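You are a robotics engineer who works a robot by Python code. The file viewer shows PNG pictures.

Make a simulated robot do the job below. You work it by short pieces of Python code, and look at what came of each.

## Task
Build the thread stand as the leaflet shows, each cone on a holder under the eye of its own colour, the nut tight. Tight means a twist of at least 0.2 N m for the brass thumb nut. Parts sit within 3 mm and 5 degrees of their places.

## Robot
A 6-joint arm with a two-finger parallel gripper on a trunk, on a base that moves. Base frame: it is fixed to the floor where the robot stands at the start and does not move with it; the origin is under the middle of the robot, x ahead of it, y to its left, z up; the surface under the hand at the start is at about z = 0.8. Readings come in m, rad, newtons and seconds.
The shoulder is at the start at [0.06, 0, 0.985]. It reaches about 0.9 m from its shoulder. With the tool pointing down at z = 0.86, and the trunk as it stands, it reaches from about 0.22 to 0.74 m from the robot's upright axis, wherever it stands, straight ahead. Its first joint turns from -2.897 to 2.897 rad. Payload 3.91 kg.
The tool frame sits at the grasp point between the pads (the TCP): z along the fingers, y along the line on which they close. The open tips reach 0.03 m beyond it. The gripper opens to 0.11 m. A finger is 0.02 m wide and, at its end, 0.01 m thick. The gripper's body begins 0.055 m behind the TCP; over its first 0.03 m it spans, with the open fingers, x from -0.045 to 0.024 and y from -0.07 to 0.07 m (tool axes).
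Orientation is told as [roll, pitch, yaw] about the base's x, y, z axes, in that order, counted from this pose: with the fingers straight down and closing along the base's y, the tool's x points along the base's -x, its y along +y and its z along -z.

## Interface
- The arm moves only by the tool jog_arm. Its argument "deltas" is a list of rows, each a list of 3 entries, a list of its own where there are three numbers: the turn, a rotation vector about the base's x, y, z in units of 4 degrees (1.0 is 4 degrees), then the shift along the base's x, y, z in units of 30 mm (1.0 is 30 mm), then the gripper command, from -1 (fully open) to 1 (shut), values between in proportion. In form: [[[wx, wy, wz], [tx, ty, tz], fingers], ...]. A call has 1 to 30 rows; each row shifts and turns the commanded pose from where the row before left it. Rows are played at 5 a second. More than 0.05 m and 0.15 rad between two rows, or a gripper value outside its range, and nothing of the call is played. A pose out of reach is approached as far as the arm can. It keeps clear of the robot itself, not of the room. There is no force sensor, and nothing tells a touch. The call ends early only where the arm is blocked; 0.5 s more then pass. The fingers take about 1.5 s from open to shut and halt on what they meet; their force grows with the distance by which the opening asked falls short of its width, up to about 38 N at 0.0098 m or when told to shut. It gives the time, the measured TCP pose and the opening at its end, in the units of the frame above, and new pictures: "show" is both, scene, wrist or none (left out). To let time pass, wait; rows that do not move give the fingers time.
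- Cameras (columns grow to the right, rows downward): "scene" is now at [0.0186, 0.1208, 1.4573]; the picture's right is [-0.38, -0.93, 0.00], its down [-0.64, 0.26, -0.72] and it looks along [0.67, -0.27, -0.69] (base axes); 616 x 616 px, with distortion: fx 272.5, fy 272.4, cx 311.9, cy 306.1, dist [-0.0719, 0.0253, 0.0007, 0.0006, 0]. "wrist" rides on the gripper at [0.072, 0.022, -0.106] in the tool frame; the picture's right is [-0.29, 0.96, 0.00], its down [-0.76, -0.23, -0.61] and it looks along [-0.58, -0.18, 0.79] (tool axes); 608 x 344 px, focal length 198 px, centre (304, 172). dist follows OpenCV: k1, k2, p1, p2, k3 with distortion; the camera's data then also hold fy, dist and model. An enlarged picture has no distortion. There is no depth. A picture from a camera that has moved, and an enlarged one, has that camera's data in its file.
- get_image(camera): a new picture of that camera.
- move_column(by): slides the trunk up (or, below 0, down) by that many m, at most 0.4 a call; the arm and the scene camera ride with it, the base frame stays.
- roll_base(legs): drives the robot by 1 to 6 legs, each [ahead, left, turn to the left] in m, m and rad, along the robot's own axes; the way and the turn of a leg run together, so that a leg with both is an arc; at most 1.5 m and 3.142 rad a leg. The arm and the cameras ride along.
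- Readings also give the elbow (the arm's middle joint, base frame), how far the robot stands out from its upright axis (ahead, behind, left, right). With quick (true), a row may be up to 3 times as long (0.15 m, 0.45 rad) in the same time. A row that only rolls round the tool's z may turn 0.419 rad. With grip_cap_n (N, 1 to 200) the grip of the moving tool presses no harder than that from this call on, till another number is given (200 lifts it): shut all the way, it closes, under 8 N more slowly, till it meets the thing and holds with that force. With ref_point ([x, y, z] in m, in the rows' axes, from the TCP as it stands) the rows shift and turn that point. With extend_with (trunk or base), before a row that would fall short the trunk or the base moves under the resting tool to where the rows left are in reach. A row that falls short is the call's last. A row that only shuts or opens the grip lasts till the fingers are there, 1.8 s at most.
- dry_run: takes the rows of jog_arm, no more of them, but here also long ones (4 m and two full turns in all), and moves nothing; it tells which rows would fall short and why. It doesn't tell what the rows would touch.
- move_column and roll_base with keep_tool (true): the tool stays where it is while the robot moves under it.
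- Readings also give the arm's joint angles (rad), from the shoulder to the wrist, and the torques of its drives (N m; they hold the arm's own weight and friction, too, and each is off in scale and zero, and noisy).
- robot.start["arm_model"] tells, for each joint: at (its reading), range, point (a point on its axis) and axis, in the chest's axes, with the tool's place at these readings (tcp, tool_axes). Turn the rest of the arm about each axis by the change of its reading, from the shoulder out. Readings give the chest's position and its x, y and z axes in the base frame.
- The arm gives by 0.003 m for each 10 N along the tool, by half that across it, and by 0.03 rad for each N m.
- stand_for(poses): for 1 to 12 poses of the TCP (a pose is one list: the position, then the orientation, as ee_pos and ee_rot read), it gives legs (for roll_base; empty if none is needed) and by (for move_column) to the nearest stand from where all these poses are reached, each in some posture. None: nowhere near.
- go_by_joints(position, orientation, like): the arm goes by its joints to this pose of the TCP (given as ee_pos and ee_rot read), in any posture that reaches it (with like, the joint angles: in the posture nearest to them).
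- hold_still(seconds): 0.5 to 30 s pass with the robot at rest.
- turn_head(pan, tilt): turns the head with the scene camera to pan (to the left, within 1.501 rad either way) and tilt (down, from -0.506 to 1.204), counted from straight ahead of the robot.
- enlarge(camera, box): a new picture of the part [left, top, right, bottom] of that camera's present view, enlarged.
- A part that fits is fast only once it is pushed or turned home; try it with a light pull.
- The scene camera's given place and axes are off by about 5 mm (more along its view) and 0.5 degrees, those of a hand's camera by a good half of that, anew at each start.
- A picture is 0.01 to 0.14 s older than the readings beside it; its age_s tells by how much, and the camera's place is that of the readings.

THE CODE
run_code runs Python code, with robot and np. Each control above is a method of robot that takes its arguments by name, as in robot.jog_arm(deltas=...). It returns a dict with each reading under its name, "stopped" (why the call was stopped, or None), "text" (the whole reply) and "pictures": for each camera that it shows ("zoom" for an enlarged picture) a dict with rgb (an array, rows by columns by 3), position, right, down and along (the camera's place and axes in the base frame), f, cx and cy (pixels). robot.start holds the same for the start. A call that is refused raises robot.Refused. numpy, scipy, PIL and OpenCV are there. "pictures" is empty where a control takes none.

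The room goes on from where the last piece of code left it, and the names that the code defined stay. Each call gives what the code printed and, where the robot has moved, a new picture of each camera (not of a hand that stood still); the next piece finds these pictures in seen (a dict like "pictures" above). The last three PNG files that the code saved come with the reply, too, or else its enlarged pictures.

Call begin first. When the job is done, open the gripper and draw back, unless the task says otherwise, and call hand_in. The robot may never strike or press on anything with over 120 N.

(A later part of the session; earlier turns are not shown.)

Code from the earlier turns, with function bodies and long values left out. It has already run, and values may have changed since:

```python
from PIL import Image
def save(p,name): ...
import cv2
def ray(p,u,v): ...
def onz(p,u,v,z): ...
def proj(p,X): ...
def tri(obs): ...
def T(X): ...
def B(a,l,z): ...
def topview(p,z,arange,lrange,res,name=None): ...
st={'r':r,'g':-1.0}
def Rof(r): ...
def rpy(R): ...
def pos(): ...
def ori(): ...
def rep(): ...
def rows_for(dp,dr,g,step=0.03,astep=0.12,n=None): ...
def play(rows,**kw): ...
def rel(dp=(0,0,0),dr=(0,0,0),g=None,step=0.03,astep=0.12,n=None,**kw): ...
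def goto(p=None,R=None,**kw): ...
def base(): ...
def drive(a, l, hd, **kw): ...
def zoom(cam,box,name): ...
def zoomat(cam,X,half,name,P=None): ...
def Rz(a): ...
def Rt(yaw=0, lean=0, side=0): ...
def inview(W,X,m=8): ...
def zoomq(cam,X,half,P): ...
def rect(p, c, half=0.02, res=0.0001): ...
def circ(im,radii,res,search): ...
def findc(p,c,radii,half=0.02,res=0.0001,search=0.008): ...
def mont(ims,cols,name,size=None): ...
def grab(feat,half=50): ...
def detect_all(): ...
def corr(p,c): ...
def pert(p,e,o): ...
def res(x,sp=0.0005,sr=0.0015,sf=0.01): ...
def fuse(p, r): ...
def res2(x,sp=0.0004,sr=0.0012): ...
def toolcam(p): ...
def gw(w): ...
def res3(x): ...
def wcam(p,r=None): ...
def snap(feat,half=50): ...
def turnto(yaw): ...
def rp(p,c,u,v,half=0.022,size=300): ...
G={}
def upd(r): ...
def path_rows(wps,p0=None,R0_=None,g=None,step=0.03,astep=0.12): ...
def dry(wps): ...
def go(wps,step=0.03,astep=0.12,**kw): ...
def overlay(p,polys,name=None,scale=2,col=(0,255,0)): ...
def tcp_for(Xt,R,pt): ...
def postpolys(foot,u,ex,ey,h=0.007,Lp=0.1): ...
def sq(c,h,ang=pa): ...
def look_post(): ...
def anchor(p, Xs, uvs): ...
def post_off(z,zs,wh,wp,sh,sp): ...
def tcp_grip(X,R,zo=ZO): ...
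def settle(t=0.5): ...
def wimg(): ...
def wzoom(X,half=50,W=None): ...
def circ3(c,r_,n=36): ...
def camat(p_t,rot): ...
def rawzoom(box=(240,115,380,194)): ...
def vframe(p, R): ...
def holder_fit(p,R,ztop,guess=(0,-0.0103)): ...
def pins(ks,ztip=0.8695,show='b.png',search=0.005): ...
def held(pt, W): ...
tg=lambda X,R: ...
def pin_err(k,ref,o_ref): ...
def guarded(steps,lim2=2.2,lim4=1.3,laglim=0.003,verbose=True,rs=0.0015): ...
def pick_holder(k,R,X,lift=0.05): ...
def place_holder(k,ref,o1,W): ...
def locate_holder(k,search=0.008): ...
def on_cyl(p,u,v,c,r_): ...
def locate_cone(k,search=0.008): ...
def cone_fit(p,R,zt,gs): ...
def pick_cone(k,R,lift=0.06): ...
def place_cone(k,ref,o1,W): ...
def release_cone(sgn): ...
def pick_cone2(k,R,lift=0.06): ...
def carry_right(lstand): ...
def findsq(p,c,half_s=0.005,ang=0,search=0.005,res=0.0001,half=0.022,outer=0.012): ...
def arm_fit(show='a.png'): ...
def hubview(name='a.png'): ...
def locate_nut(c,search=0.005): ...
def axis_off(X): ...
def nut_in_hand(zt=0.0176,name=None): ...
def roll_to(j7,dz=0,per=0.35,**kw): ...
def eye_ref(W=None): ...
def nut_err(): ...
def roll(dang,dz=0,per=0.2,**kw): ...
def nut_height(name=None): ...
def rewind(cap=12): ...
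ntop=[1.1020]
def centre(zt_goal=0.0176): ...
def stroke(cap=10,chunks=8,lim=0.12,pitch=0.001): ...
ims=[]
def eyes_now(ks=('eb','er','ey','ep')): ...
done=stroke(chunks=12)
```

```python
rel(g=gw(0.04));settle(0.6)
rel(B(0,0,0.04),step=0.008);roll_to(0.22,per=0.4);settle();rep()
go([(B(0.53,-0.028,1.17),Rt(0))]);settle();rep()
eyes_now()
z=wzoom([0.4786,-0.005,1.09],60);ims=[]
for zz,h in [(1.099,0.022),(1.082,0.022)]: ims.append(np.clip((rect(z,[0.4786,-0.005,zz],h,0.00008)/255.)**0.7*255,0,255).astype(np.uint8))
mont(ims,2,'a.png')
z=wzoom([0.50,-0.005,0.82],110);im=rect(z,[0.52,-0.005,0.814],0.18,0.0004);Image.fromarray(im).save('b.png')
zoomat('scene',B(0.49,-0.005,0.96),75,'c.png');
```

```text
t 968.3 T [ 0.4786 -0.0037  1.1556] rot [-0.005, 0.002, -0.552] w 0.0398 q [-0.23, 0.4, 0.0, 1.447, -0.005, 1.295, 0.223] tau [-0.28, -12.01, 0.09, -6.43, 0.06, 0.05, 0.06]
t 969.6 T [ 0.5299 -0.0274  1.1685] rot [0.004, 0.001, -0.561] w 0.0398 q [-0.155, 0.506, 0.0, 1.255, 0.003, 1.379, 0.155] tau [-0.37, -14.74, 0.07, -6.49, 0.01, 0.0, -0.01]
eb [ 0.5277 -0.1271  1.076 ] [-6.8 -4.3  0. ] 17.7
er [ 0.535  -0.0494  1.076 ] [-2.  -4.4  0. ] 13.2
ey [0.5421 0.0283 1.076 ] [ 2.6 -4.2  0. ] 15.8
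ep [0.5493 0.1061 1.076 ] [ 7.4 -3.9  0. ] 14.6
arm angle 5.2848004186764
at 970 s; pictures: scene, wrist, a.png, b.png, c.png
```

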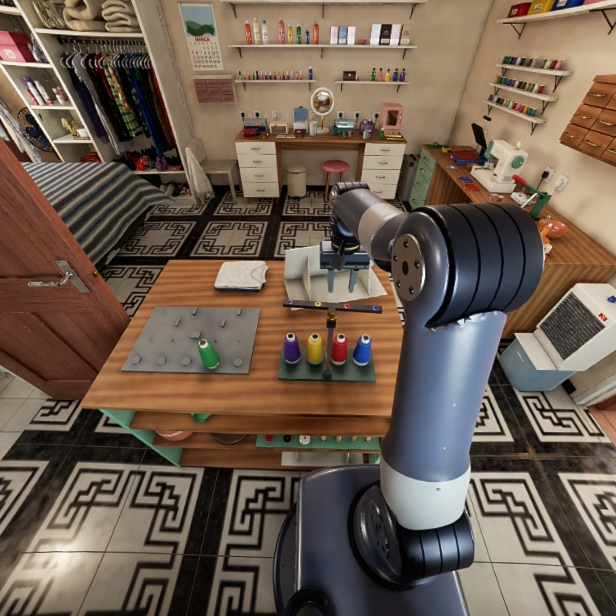

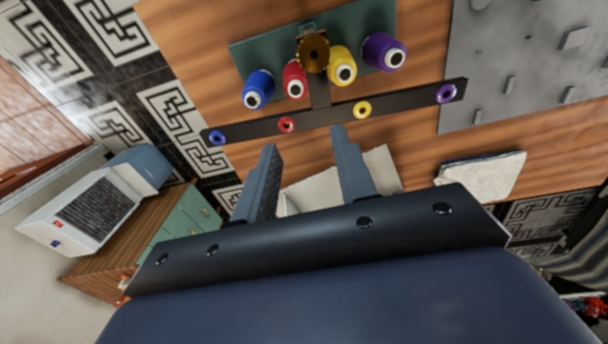

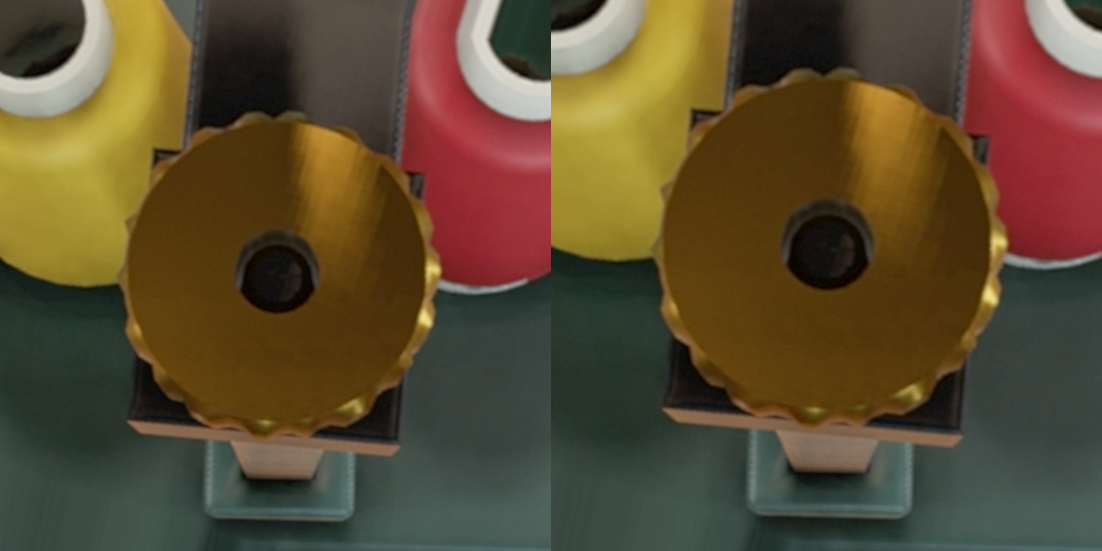

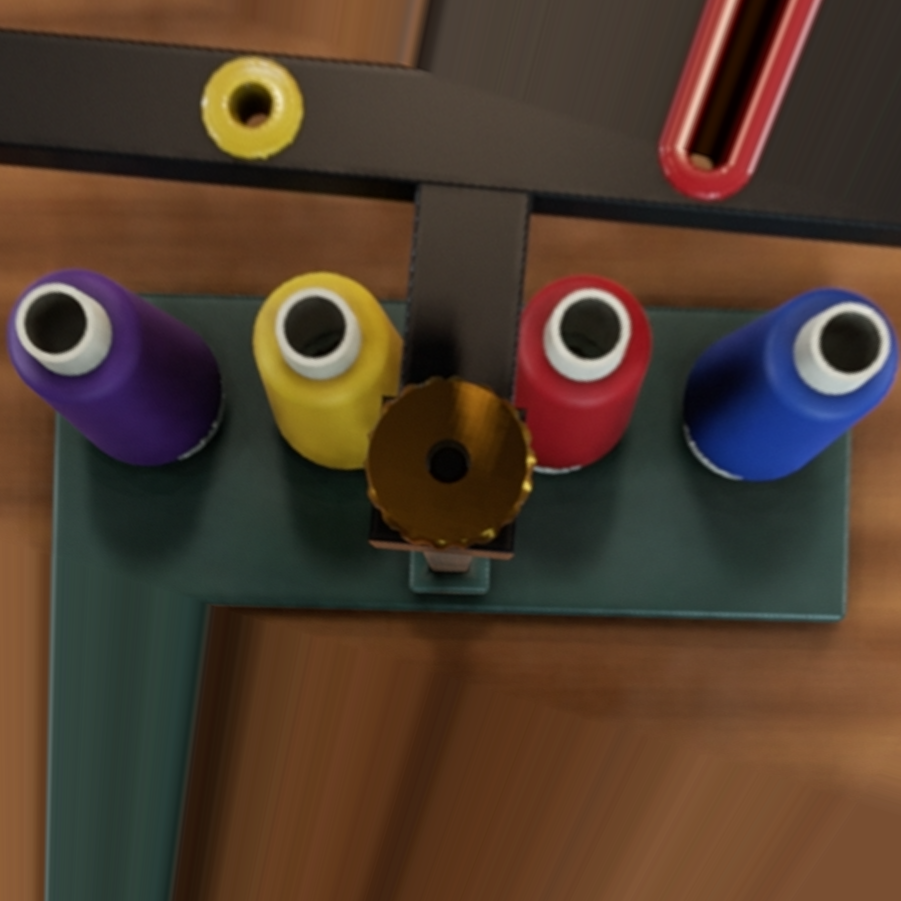

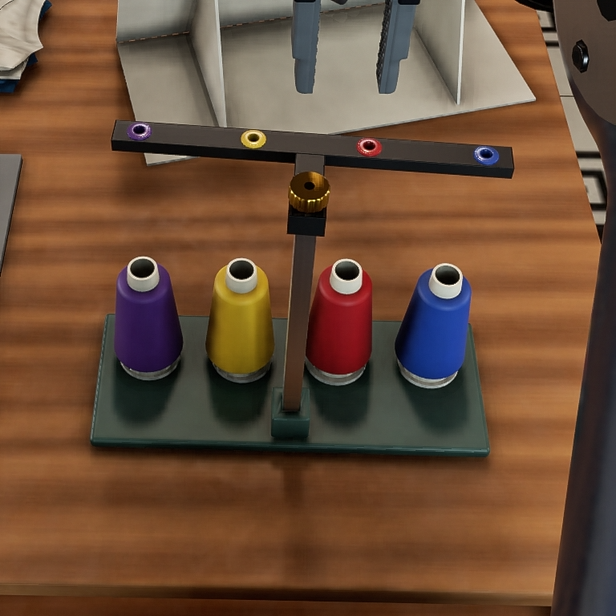

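```python
ntop[0]=1.0992
def knurl(zt=0.0176):
    raw=robot.enlarge(camera='wrist',box=[265,126,351,175])['pictures']['zoom'];q=vframe(raw,Rt(0))
    im=rect(q,[0,0,-zt],0.02,0.00008);return np.clip((im/255.)**0.7*255,0,255).astype(np.uint8)
st['g']=gw(0.04)
go([(B(0.4786,-0.005,1.15),Rt(0))]);roll_to(-0.9);go([(B(0.4786,-0.005,1.1175),None)],step=0.008);settle();centre()
t7=[settle()['joint torques'][6] for i in range(5)];print('free',t7)
rel(g=gw(0.03));rel(g=1.0,grip_cap_n=20);settle(0.8);rep();nut_in_hand()
ims=[knurl()]
for i in range(7):
    r=roll(0.08);a_=r['joint torques'][6];c_=r['clock'];r=settle()
    print(i,'j7',r['joint angles'][6],'tau7 at stop',a_,'later',r['joint torques'][6],r['joint torques'],c_);ims.append(knurl())
    if abs(a_)>0.4: break
mont(ims,4,'a.png',380);eyes_now();
```

```text
nut in tool [-1.7     1.2    18.6382] r 11.9 7.1 hole [-1.65    1.25   18.6382] 3.35 7.7
nut in tool [-0.25    0.2    18.1612] r 11.9 6.9 hole [-0.25    0.2    18.1612] 3.35 6.6
free [-0.03, 0.07, 0.03, 0.01, 0.02]
t 979.3 T [ 0.4778 -0.0058  1.119 ] rot [-0.001, -0.005, 0.573] w 0.0235 q [-0.223, 0.44, 0.0, 1.515, 0.003, 1.182, -0.911] tau [0.2, -11.67, 0.36, -5.6, -0.05, 0.28, -0.03]
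nut in tool [-0.15  0.   17.6 ] r 11.8 5.4 hole [-0.15  0.1  17.6 ] 3.35 7.0
0 j7 -0.829 tau7 at stop 0.25 later 0.18 [-0.82, -12.14, 0.41, -5.89, 0.3, 0.14, 0.18] 979.9
1 j7 -0.749 tau7 at stop 0.26 later 0.17 [-1.45, -12.1, 0.3, -5.37, 0.53, 0.23, 0.17] 980.9
2 j7 -0.665 tau7 at stop 0.27 later 0.14 [-1.26, -12.04, 0.28, -6.22, 0.43, -0.28, 0.14] 981.9
3 j7 -0.586 tau7 at stop 0.29 later 0.17 [-0.8, -12.31, 0.13, -6.7, 0.35, -0.36, 0.17] 982.9
4 j7 -0.506 tau7 at stop 0.26 later 0.17 [-0.11, -12.38, 0.25, -6.63, -0.15, -0.29, 0.17] 983.9
5 j7 -0.429 tau7 at stop 0.28 later 0.16 [0.3, -12.45, 0.02, -6.51, -0.14, -0.32, 0.16] 984.9
6 j7 -0.349 tau7 at stop 0.32 later 0.17 [-0.74, -12.29, 0.16, -6.62, 0.31, -0.5, 0.17] 985.9
eb [ 0.5239 -0.129   1.076 ] [-10.6  -6.2   0. ] 16.8
er [ 0.5339 -0.0513  1.076 ] [-3.1 -6.3  0. ] 13.8
ey [0.5437 0.0261 1.076 ] [ 4.2 -6.4  0. ] 15.7
arm angle 7.275042853905817
at 986 s; pictures: scene, wrist, a.png
```

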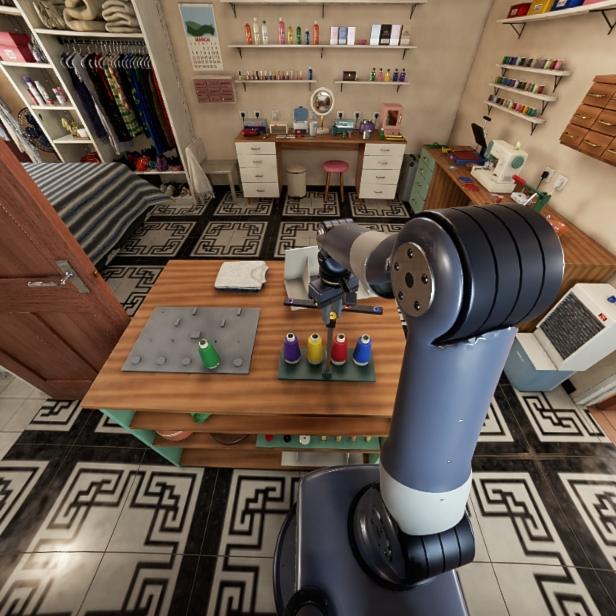

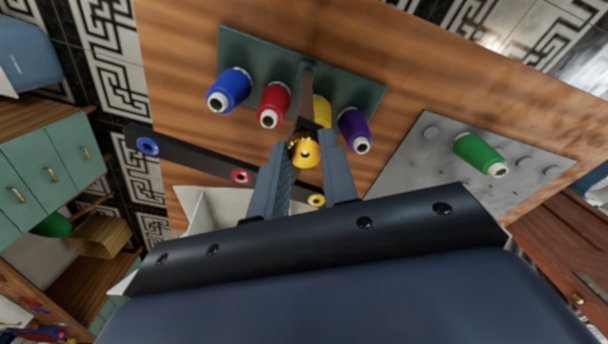

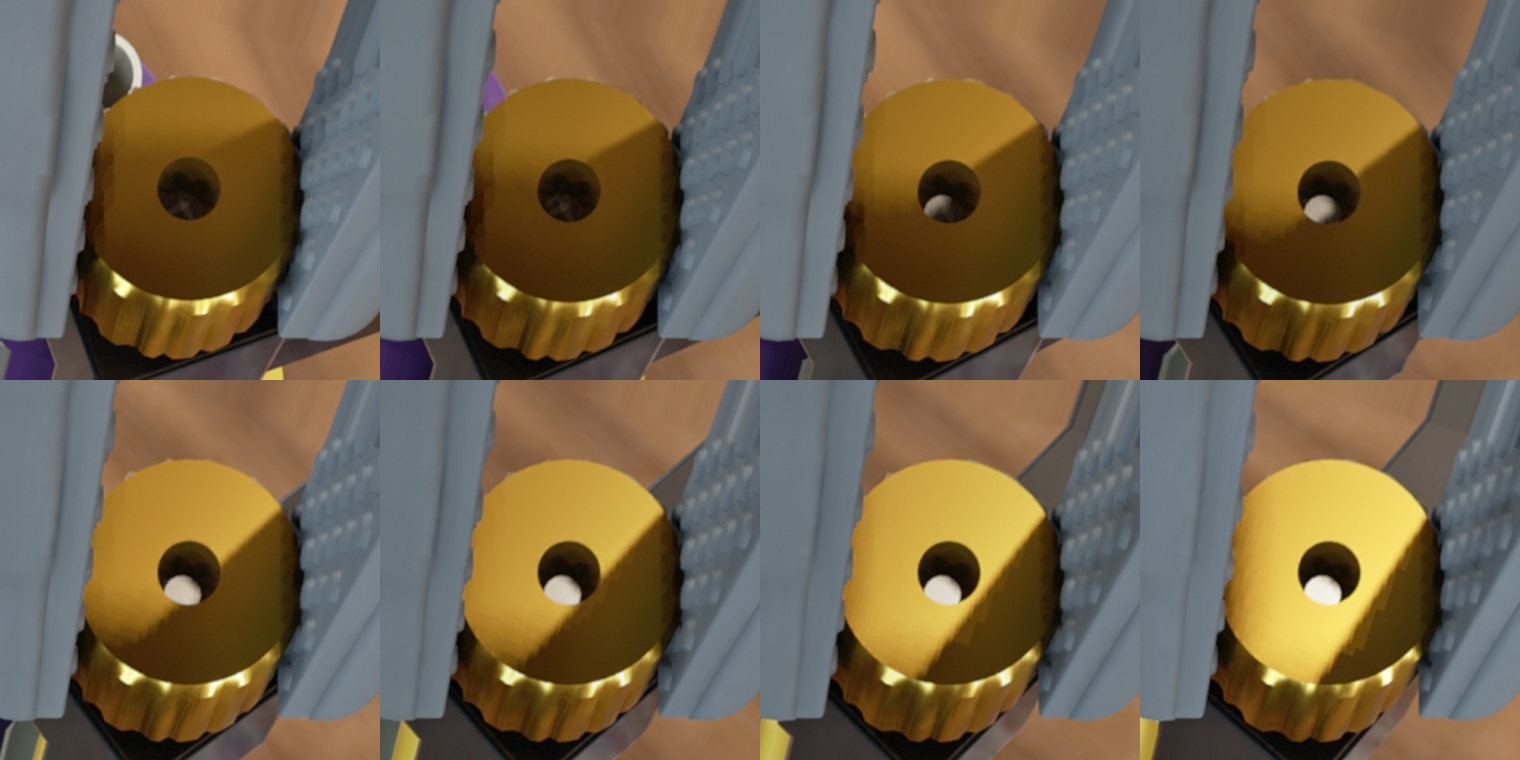

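```python
Image.fromarray(np.vstack([cv2.resize(i[380:490,80:420],None,fx=2.5,fy=1.2,interpolation=cv2.INTER_CUBIC) for i in ims])).save('c.png')
def topcheck(name='a.png'):
    go([(B(0.53,-0.028,1.17),Rt(0))]);settle()
    e=eyes_now();z=wzoom([0.4786,-0.005,1.09],40)
    X,r_,s_,vis=findc(z,[0.4786,-0.005,1.099],np.arange(0.003,0.0036,0.0001),half=0.02,search=0.004);print('nut',X)
    im=np.clip((rect(z,X,0.02,0.00005)/255.)**0.7*255,0,255).astype(np.uint8)
    W=wimg();ims2=[]
    for c in [[0.458,-0.162,0.814],[0.590,-0.166,0.814],[0.598,0.150,0.814]]:
        ims2.append(rect(wzoom(c,40,W),c,0.02,0.0001))
    if name: Image.fromarray(im).save(name)
    return e,im,W
rel(g=gw(0.04));settle(0.6);rel(B(0,0,0.04),step=0.008)
e,top1,W=topcheck('a.png')
Image.fromarray(rect(W,[0.52,-0.005,0.814],0.2,0.0005)).save('b.png')
```

```text
eb [ 0.5225 -0.1284  1.076 ] [-12.   -5.6   0. ] 16.5
er [ 0.5325 -0.0514  1.076 ] [-4.5 -6.4  0. ] 13.5
ey [0.5425 0.0258 1.076 ] [ 3.  -6.7  0. ] 16.2
ep [0.5525 0.1029 1.076 ] [10.6 -7.1  0. ] 15.1
arm angle 7.389153904947701
nut [ 0.4781 -0.0052  1.099 ]
at 991 s; pictures: scene, wrist, c.png, a.png, b.png
```

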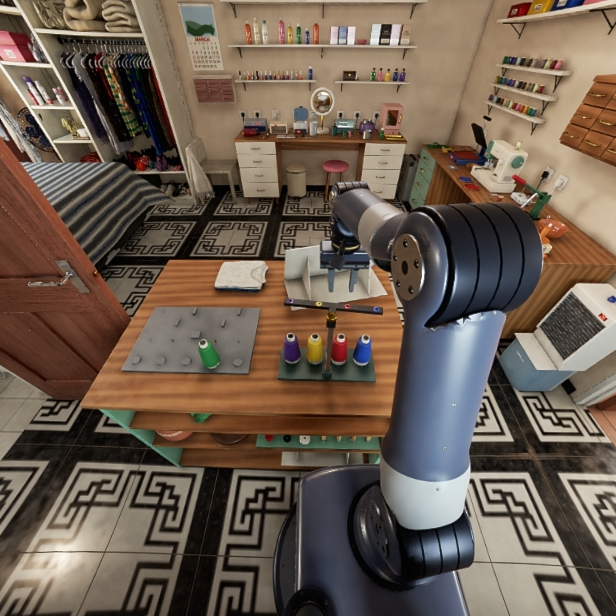

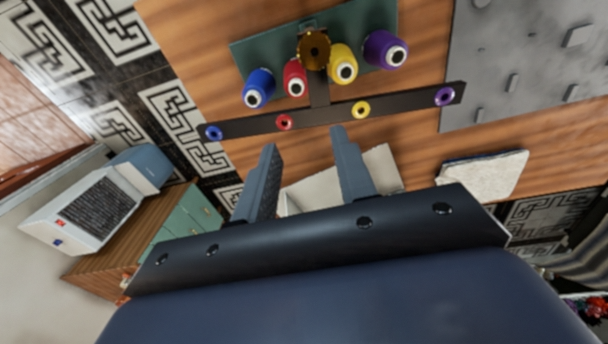

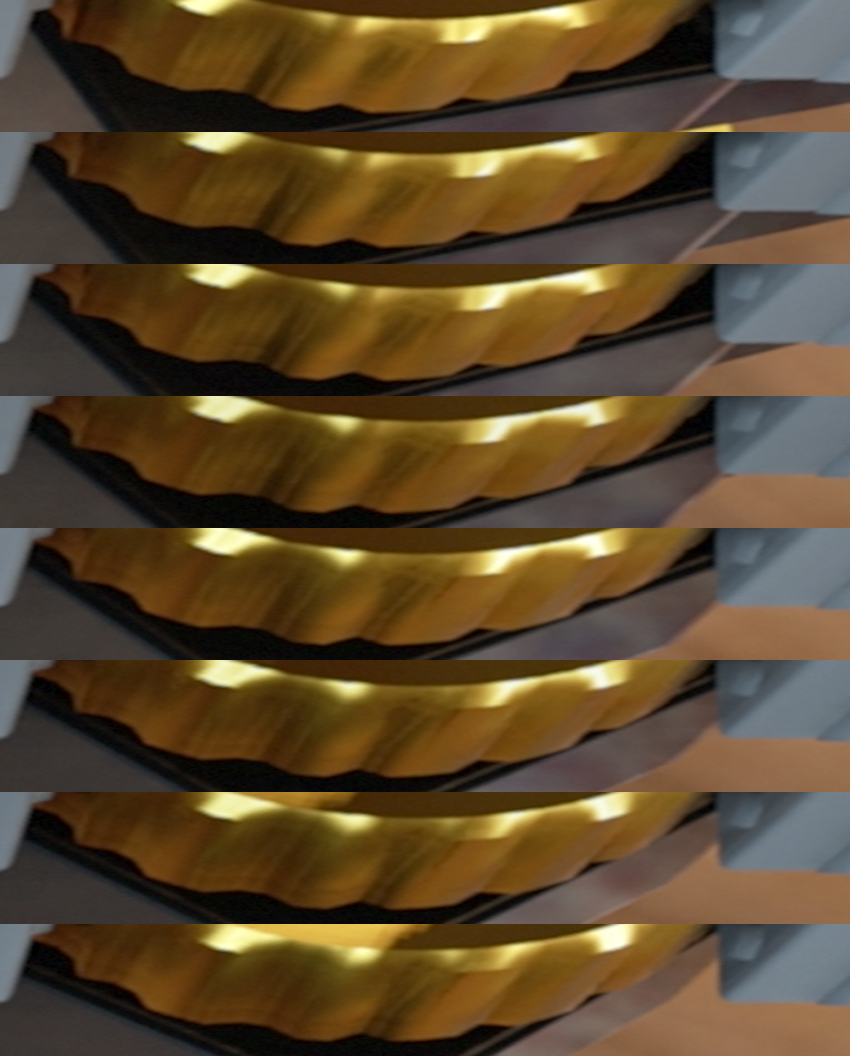

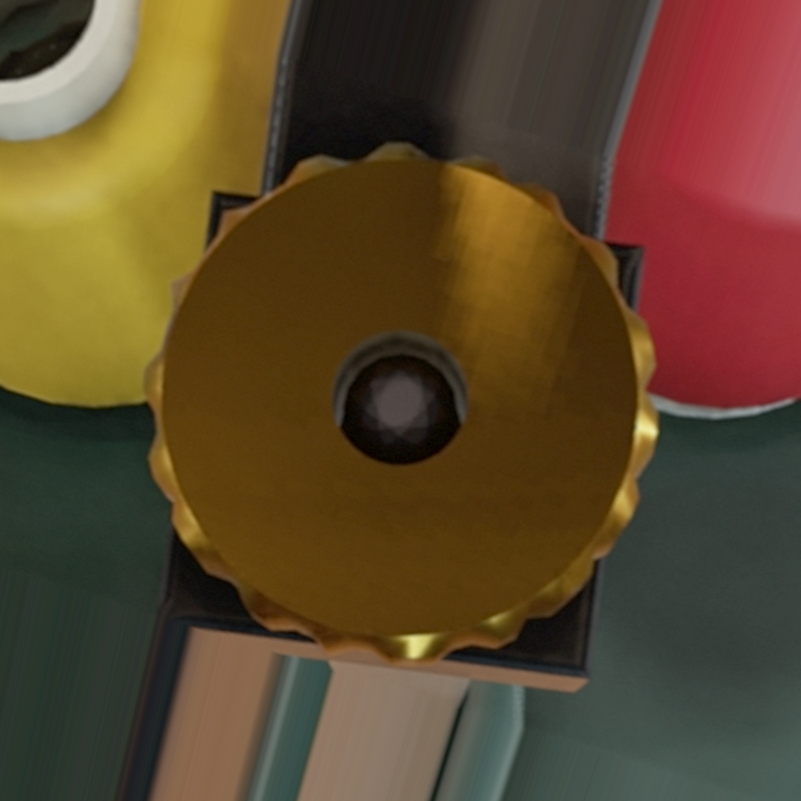

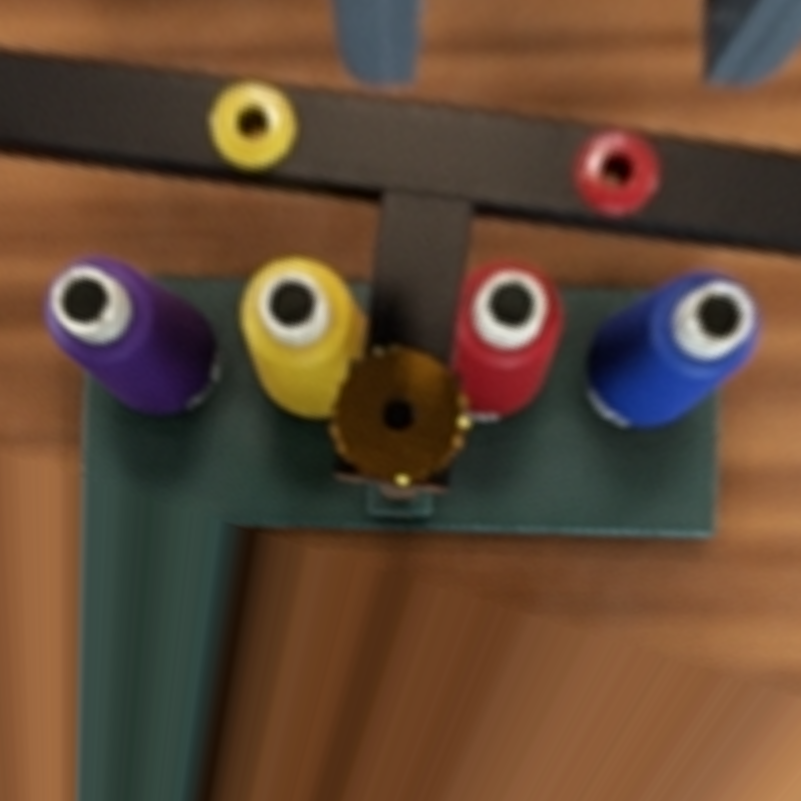

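```python
st['g']=gw(0.04)
go([(B(0.4786,-0.005,1.15),Rt(0))]);roll_to(-1.2);go([(B(0.4786,-0.005,1.1170),None)],step=0.008);settle();centre()
rel(g=gw(0.03));rel(g=1.0,grip_cap_n=30);settle(0.8);rep();nut_in_hand()
ims=[knurl()]
for i in range(7):
    r=roll(0.2,per=0.1);a_=r['joint torques'][6];l_=[settle()['joint torques'][6] for _ in range(4)]
    print(i,'j7',r['joint angles'][6],'tau7 at stop',a_,'later',l_,'z',pos()[2],st['r']['joint torques']);ims.append(knurl())
    if a_>0.45 or np.mean(l_)>0.3: break
Image.fromarray(np.vstack([cv2.resize(i[380:490,80:420],None,fx=2.5,fy=1.2,interpolation=cv2.INTER_CUBIC) for i in ims])).save('c.png');eyes_now();
```

```text
nut in tool [ 2.05   1.25  19.373] r 11.85 7.6 hole [ 2.05   1.25  19.373] 3.35 6.2
nut in tool [ 0.65    1.1    17.9717] r 11.9 7.8 hole [ 0.65    1.1    17.9717] 3.35 6.9
nut in tool [ 0.2   -0.15  17.458] r 11.9 7.5 hole [ 0.2   -0.15  17.458] 3.35 6.9
t 999.7 T [ 0.4788 -0.0052  1.117 ] rot [0.004, 0.001, 0.864] w 0.0236 q [-0.223, 0.445, 0.0, 1.508, 0.002, 1.19, -1.203] tau [-0.13, -13.7, 0.17, -6.56, -0.04, 0.22, -0.02]
nut in tool [-0.3  0.  17.6] r 11.9 6.2 hole [-0.35 -0.   17.6 ] 3.35 6.9
0 j7 -1.023 tau7 at stop 0.34 later [0.24, 0.17, 0.12, 0.15] z 1.1169 [0.26, -12.14, 0.14, -5.36, -0.17, 0.34, 0.15]
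1 j7 -0.822 tau7 at stop 0.36 later [0.15, 0.11, 0.12, 0.12] z 1.1169 [-0.05, -11.85, 0.36, -5.27, -0.11, 0.32, 0.12]
2 j7 -0.625 tau7 at stop 0.48 later [0.24, 0.21, 0.2, 0.17] z 1.1169 [0.16, -11.63, 0.03, -5.13, -0.04, 0.37, 0.17]
eb [ 0.523  -0.1293  1.076 ] [-11.5  -6.5   0. ] 12.2
er [ 0.5335 -0.0519  1.076 ] [-3.5 -6.9  0. ] 13.3
ey [0.5439 0.0256 1.076 ] [ 4.4 -6.9  0. ] 14.8
arm angle 7.68426127156218
at 1008 s; pictures: scene, wrist, c.png
```

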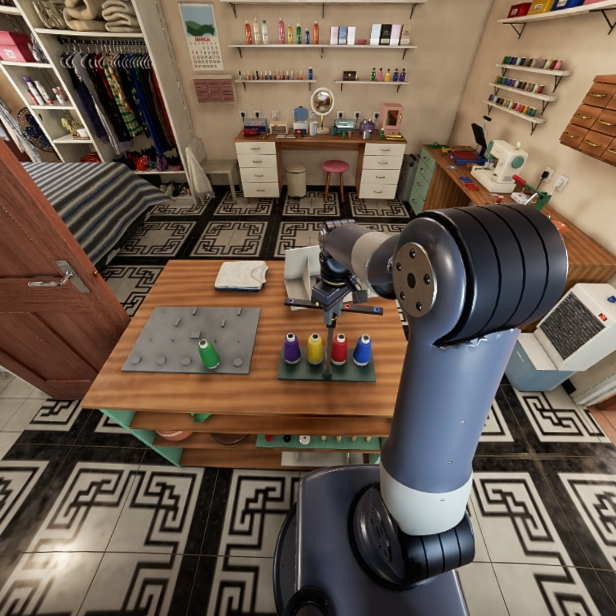

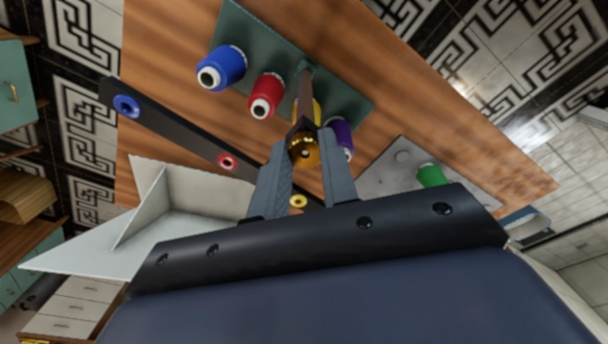

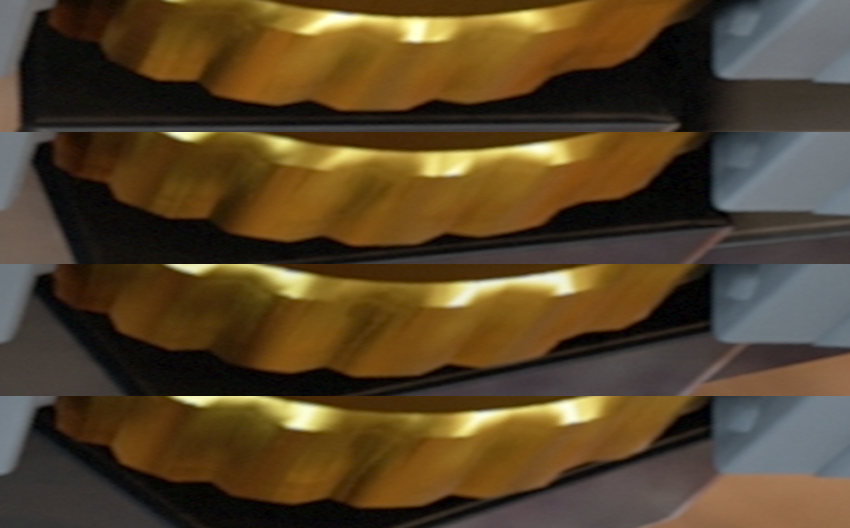

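```python
rel(g=gw(0.04));settle(0.6);rel(B(0,0,0.04),step=0.008)
e,top2,W=topcheck('a.png')
P_=np.array(list(e.values()));ang=np.arctan(np.polyfit(P_[:,1],P_[:,0],1)[0]);barc=P_.mean(0)
sd=np.array([np.cos(ang),-np.sin(ang),0]);gpt=barc-sd*0.0255;gpt[2]=1.0865;print(np.degrees(ang),barc,gpt,barc-sd*0.060)
Ra=Rt(-np.degrees(ang));st['g']=gw(0.038)
go([(B(*(gpt+[0,0,0.045])),Ra)]);settle();rep()
rel(B(*gpt)-pos(),step=0.006);settle();rep()
e=eyes_now(('eb','ep'));W=wimg();c=(e['eb']+e['ep'])/2-sd*0.0255;print('offset',c-held(np.zeros(3),W))
save(rawzoom((200,60,400,173)),'b.png')
```

```text
eb [ 0.5223 -0.1282  1.076 ] [-12.2  -5.4   0. ] 16.9
er [ 0.5326 -0.0511  1.076 ] [-4.4 -6.1  0. ] 14.7
ey [0.5428 0.0262 1.076 ] [ 3.3 -6.3  0. ] 16.6
ep [0.5531 0.1034 1.076 ] [11.2 -6.6  0. ] 13.6
arm angle 7.569358468289531
nut [ 0.4783 -0.0046  1.099 ]
7.569358468289531 [ 0.5377 -0.0124  1.076 ] [ 0.5124 -0.0091  1.0865] [ 0.4782 -0.0045  1.076 ]
t 1014.5 T [ 0.5144 -0.0104  1.1316] rot [-0.004, -0.001, -0.7] w 0.0378 q [-0.195, 0.508, 0.0, 1.368, -0.002, 1.265, 0.335] tau [-0.18, -14.13, 0.19, -6.38, 0.03, 0.11, 0.01]
t 1017.0 T [ 0.5122 -0.0075  1.0871] rot [-0.004, -0.001, -0.7] w 0.0378 q [-0.204, 0.56, 0.0, 1.436, -0.002, 1.145, 0.342] tau [-0.33, -14.8, 0.23, -6.13, 0.02, 0.04, 0.01]
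eb [ 0.5225 -0.1283  1.076 ] [-12.   -5.5   0. ] 13.7
ep [0.5536 0.1032 1.076 ] [11.7 -6.8  0. ] 10.1
arm angle 7.651376659325301
offset [ 0.0007 -0.0013 -0.0113]
at 1017 s; pictures: scene, wrist, a.png, b.png
```

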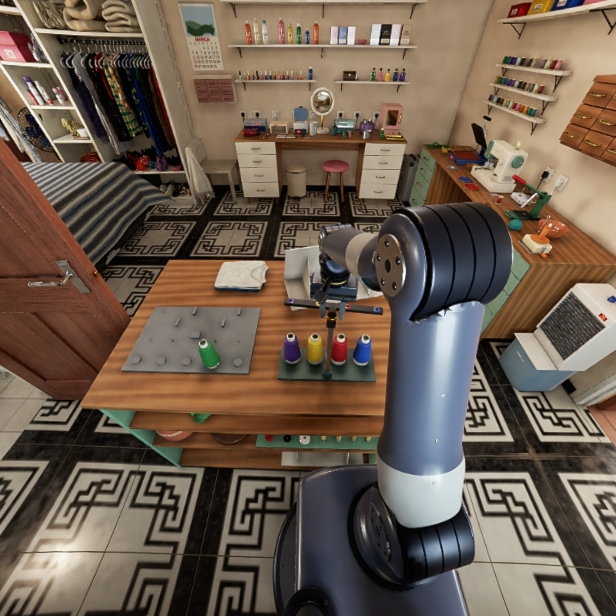

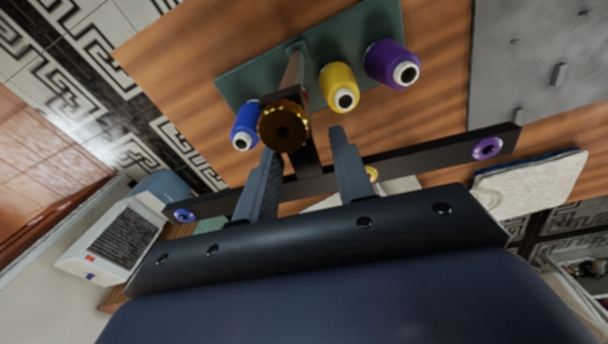

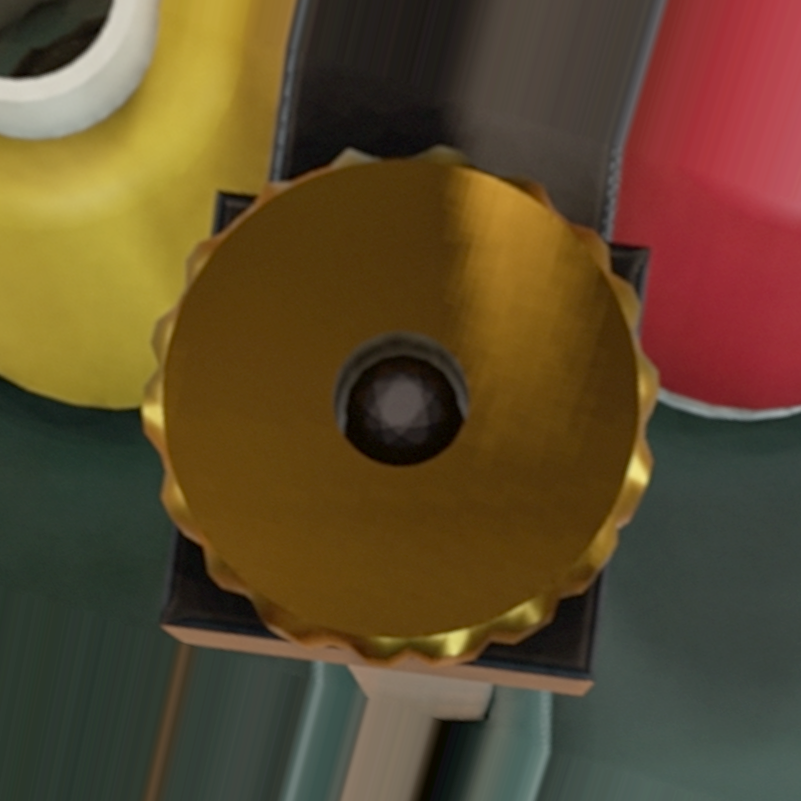

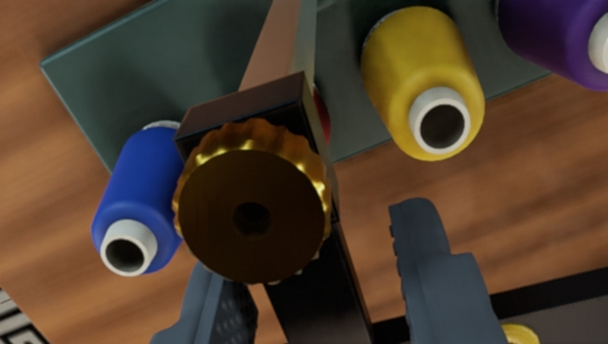

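```python
def cones_now(ks=('p1','p2','p3','p4'),zc=0.9335):
    W=wimg();out={}
    for k in ks:
        c=np.r_[G[k][:2],zc]
        if inview(W,B(*c),12):
            X,r_,s_,vis=findc(wzoom(c,40,W),c,np.arange(0.009,0.0098,0.0002),half=0.024,search=0.01)
            if s_>8: out[k]=X;print(k,X,((X-c)*1000).round(1),round(float(s_),1))
    if len(out)>1:
        P_=np.array(list(out.values()));print('cone row angle',np.degrees(np.arctan(np.polyfit(P_[:,1],P_[:,0],1)[0])))
    return out
def arm_angle():
    W=wimg();P_=[]
    for c in [last['eb'],last['ep']]:
        X,r_,s_,vis=findc(wzoom(c,45,W),c,np.arange(0.008,0.0088,0.0002),half=0.02,search=0.008);P_.append(X)
    last['eb'],last['ep']=P_;return np.degrees(np.arctan2(P_[1][0]-P_[0][0],P_[1][1]-P_[0][1]))
last=dict(e)
rel(B(0.0003,-0.0008,0),n=1);settle();cones_now(('p1','p4'))
rel(g=gw(0.024));rel(g=1.0,grip_cap_n=36);settle(0.8);rep();print(arm_angle())
postax=np.array([0.4783,-0.0047])
for i in range(4):
    rp_=B(postax[0],postax[1],pos()[2])-pos()
    r=play(rows_for([0,0,0],[0,0,np.radians(1.5)],1.0,n=2),ref_point=rp_.tolist());a_=r['joint torques'];settle()
    an=arm_angle();print(i,'angle',round(an,2),'tau',a_,T(pos()))
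    if abs(a_[6])>0.9 or an<2.3: break
cones_now(('p1','p4'));
```

```text
p1 [ 0.5351 -0.1228  0.9335] [0.6 0.  0. ] 21.0
p4 [0.5412 0.1115 0.9335] [-0.7  1.5  0. ] 18.5
cone row angle 1.491358600121482
t 1020.0 T [ 0.5124 -0.0079  1.0869] rot [-0.005, 0.003, -0.696] w 0.0188 q [-0.202, 0.562, 0.0, 1.435, -0.003, 1.148, 0.339] tau [-0.33, -15.41, 0.16, -7.11, -0.03, -0.42, 0.04]
7.455901082124111
0 angle 6.51 tau [-2.35, -15.42, 0.26, -6.98, 0.5, -0.12, -0.26] [ 0.5121 -0.0071  1.0869]
1 angle 5.19 tau [-3.0, -14.8, -0.12, -6.87, 0.51, -0.08, -0.5] [ 0.5105 -0.0074  1.0858]
2 angle 3.85 tau [-1.72, -14.91, 0.27, -6.72, -0.01, 0.06, -0.49] [ 0.5116 -0.007   1.0872]
3 angle 2.77 tau [-0.15, -15.32, 0.2, -5.88, -0.29, 0.12, -0.54] [ 0.5116 -0.0066  1.0872]
p1 [ 0.5352 -0.1233  0.9335] [ 0.7 -0.5  0. ] 19.4
p4 [0.5412 0.111  0.9335] [-0.7  1.   0. ] 19.1
cone row angle 1.4669208699193448
at 1024 s; pictures: scene, wrist, 1746_zoom.png, 1748_zoom.png, 1749_zoom.png
```

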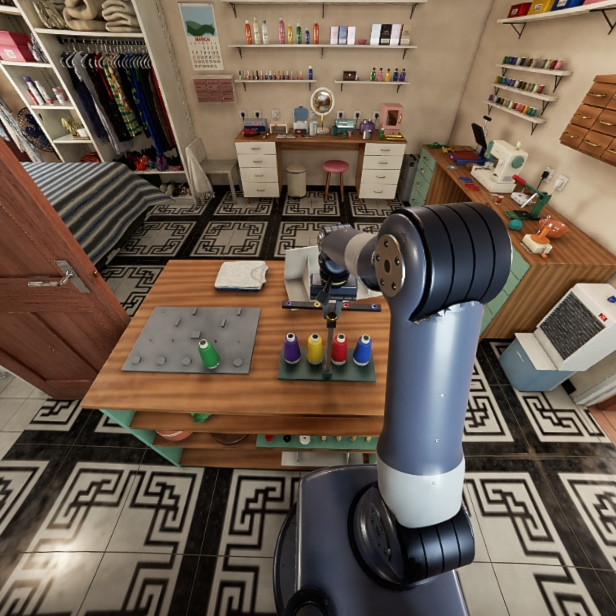

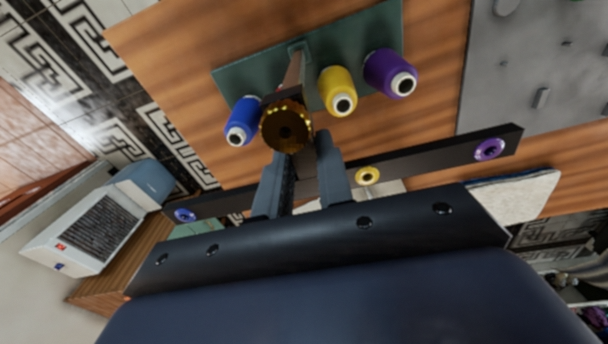

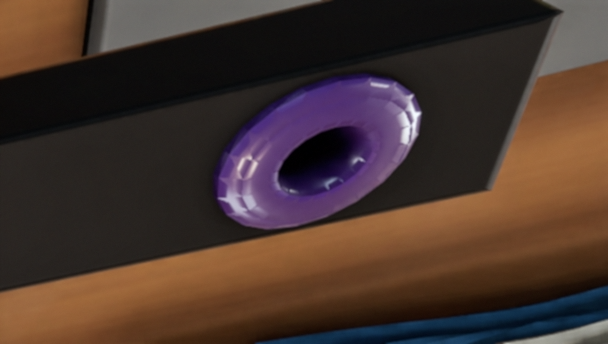

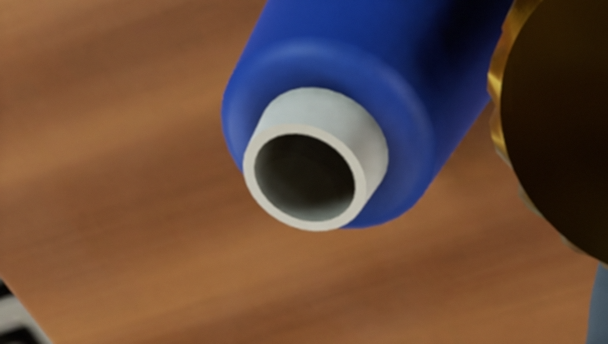

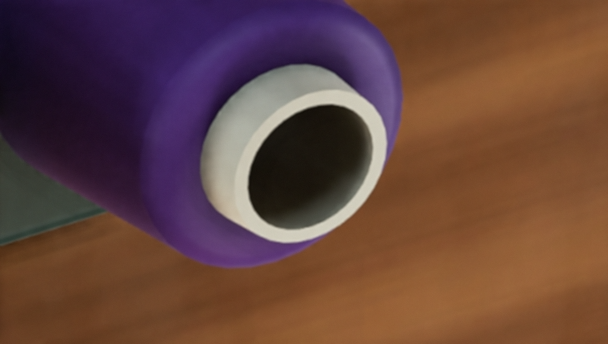

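```python
for i in range(2):
    rp_=B(postax[0],postax[1],pos()[2])-pos()
    r=play(rows_for([0,0,0],[0,0,np.radians(min(1.3,an-1.35))],1.0,n=2),ref_point=rp_.tolist());a_=r['joint torques'];settle()
    an=arm_angle();print(i,'angle',round(an,2),'tau',a_,T(pos()))
    if an<1.8: break
settle(1.0);rel(g=gw(0.038));settle(0.6);print(arm_angle())
rel(B(0,0,0.05),step=0.008)
e,top3,W=topcheck('a.png');cones_now()
def polar(im):
    n=im.shape[0]//2;t=np.radians(np.arange(0,360,0.25));rr=np.arange(0.0117,0.0135,0.00003)/0.00005
    return cv2.remap(im,(n+np.outer(rr,np.sin(t))).astype(np.float32),(n-np.outer(rr,np.cos(t))).astype(np.float32),cv2.INTER_LINEAR)
Image.fromarray(np.vstack([polar(top2),polar(top3)])).resize((1440,360)).save('b.png')
```

```text
0 angle 1.55 tau [-0.74, -14.1, 0.31, -5.06, -0.11, 0.04, -0.57] [ 0.5111 -0.005   1.0867]
1.00165784020888
eb [ 0.5359 -0.1229  1.076 ] [ 1.4 -0.1  0. ] 17.4
er [ 0.5373 -0.0452  1.076 ] [ 0.3 -0.2  0. ] 13.6
ey [0.5388 0.0326 1.076 ] [-0.7  0.1  0. ] 15.0
ep [0.5402 0.1103 1.076 ] [-1.7  0.3  0. ] 16.0
arm angle 1.0611882869907876
nut [ 0.4782 -0.0052  1.099 ]
p1 [ 0.5346 -0.1233  0.9335] [ 0.1 -0.5  0. ] 22.9
p2 [ 0.5388 -0.0467  0.9335] [ 1.8 -1.7  0. ] 23.1
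p3 [0.5393 0.0344 0.9335] [-0.2  1.9  0. ] 19.7
p4 [0.5405 0.1107 0.9335] [-1.4  0.7  0. ] 17.6
cone row angle 1.3277804785482767
at 1031 s; pictures: scene, wrist, a.png, b.png
```

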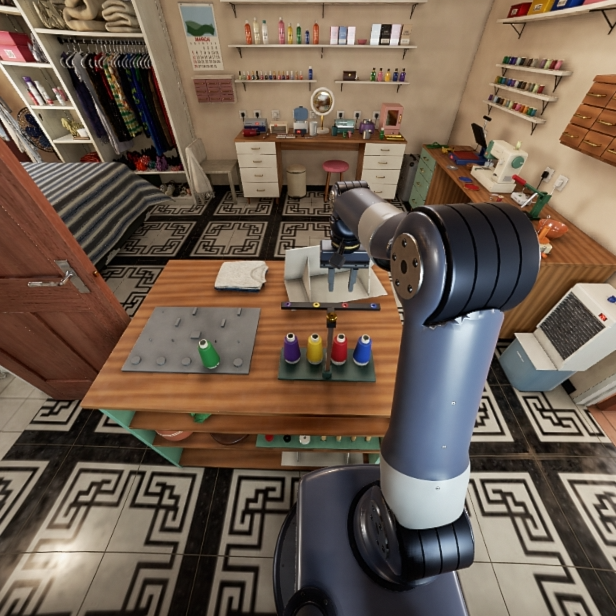

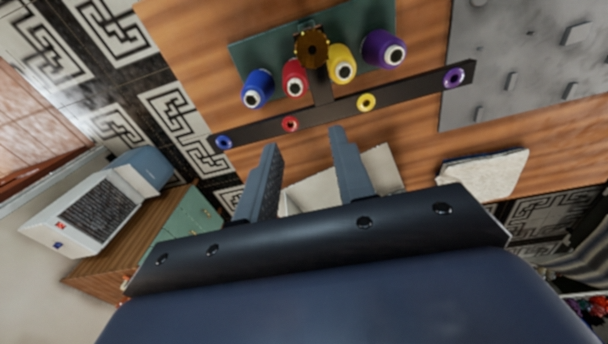

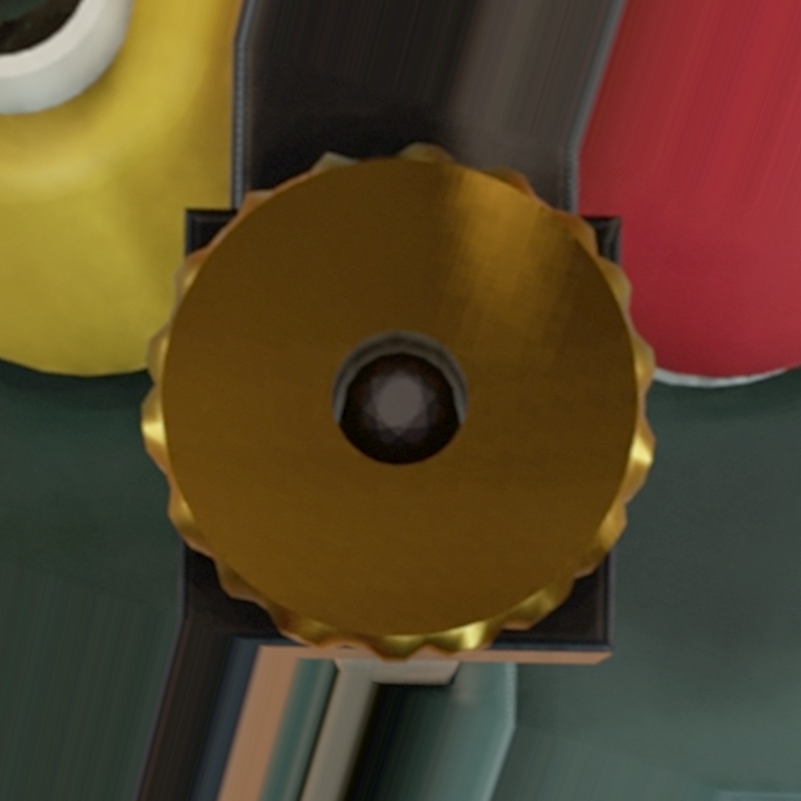

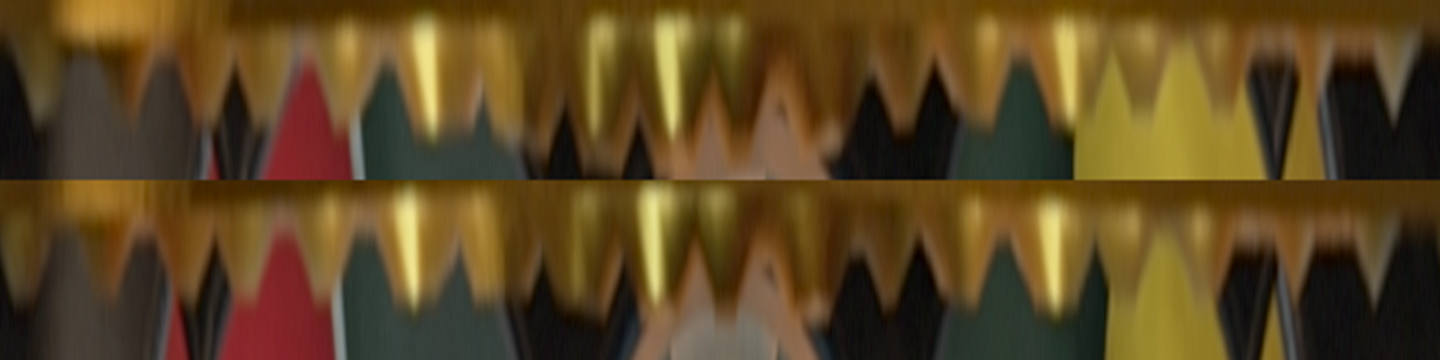

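```python
st['g']=gw(0.04)
go([(B(0.4786,-0.005,1.15),Rt(0))]);go([(B(0.4786,-0.005,1.1170),None)],step=0.008);settle();centre()
print('free',[settle()['joint torques'][6] for i in range(3)])
rel(g=gw(0.03));rel(g=1.0,grip_cap_n=30);settle(0.8);rep();nut_in_hand()
last={'eb':e['eb'],'ep':e['ep']};print(arm_angle())
for i in range(2):
    r=roll(0.08,per=0.1);a_=r['joint torques'][6];settle();an=arm_angle()
    print(i,'j7',r['joint angles'][6],'tau7 at stop',a_,'later',st['r']['joint torques'][6],'arm angle',an)
    if an>1.9: break
settle(1.0);rel(g=gw(0.04));settle(0.6);rel(B(0,0,0.04),step=0.008)
e,top4,W=topcheck('a.png');cones_now()
Image.fromarray(np.vstack([polar(top2),polar(top3),polar(top4)])).resize((1440,540)).save('b.png')
```

```text
nut in tool [ 0.6     0.45   16.8538] r 11.9 12.4 hole [ 0.75    0.45   16.8538] 3.3 14.6
nut in tool [-0.4    -0.5    18.5426] r 12.0 12.5 hole [-0.25   -0.45   18.5426] 3.35 15.1
free [0.05, -0.01, -0.02]
t 1038.7 T [ 0.4783 -0.0034  1.1164] rot [0.0, -0.004, -0.56] w 0.0241 q [-0.229, 0.442, 0.0, 1.515, -0.002, 1.178, 0.229] tau [-1.47, -13.2, -0.09, -6.79, 0.47, 0.06, 0.07]
nut in tool [-0.1 -0.1 17.6] r 11.95 9.2 hole [ 0.   -0.05 17.6 ] 3.35 13.3
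1.0509565718649287
0 j7 0.3 tau7 at stop 0.34 later 0.19 arm angle 1.422291349160074
1 j7 0.382 tau7 at stop 0.32 later 0.15 arm angle 2.106593889975527
eb [ 0.5342 -0.1238  1.076 ] [-0.3 -1.   0. ] 17.1
er [ 0.5371 -0.046   1.076 ] [ 0.1 -1.   0. ] 13.0
ey [0.5398 0.032  1.076 ] [ 0.3 -0.5  0. ] 15.2
ep [0.5427 0.11   1.076 ] [0.8 0.  0. ] 15.2
arm angle 2.0721451908565283
nut [ 0.4784 -0.0049  1.099 ]
p1 [ 0.535  -0.1229  0.9335] [ 0.5 -0.1  0. ] 20.8
p2 [ 0.5391 -0.0462  0.9335] [ 2.1 -1.2  0. ] 22.2
p3 [0.5396 0.0351 0.9335] [0.1 2.6 0. ] 17.8
p4 [0.5408 0.1117 0.9335] [-1.1  1.7  0. ] 19.9
cone row angle 1.3023336432856674
at 1046 s; pictures: scene, wrist, a.png, b.png
```

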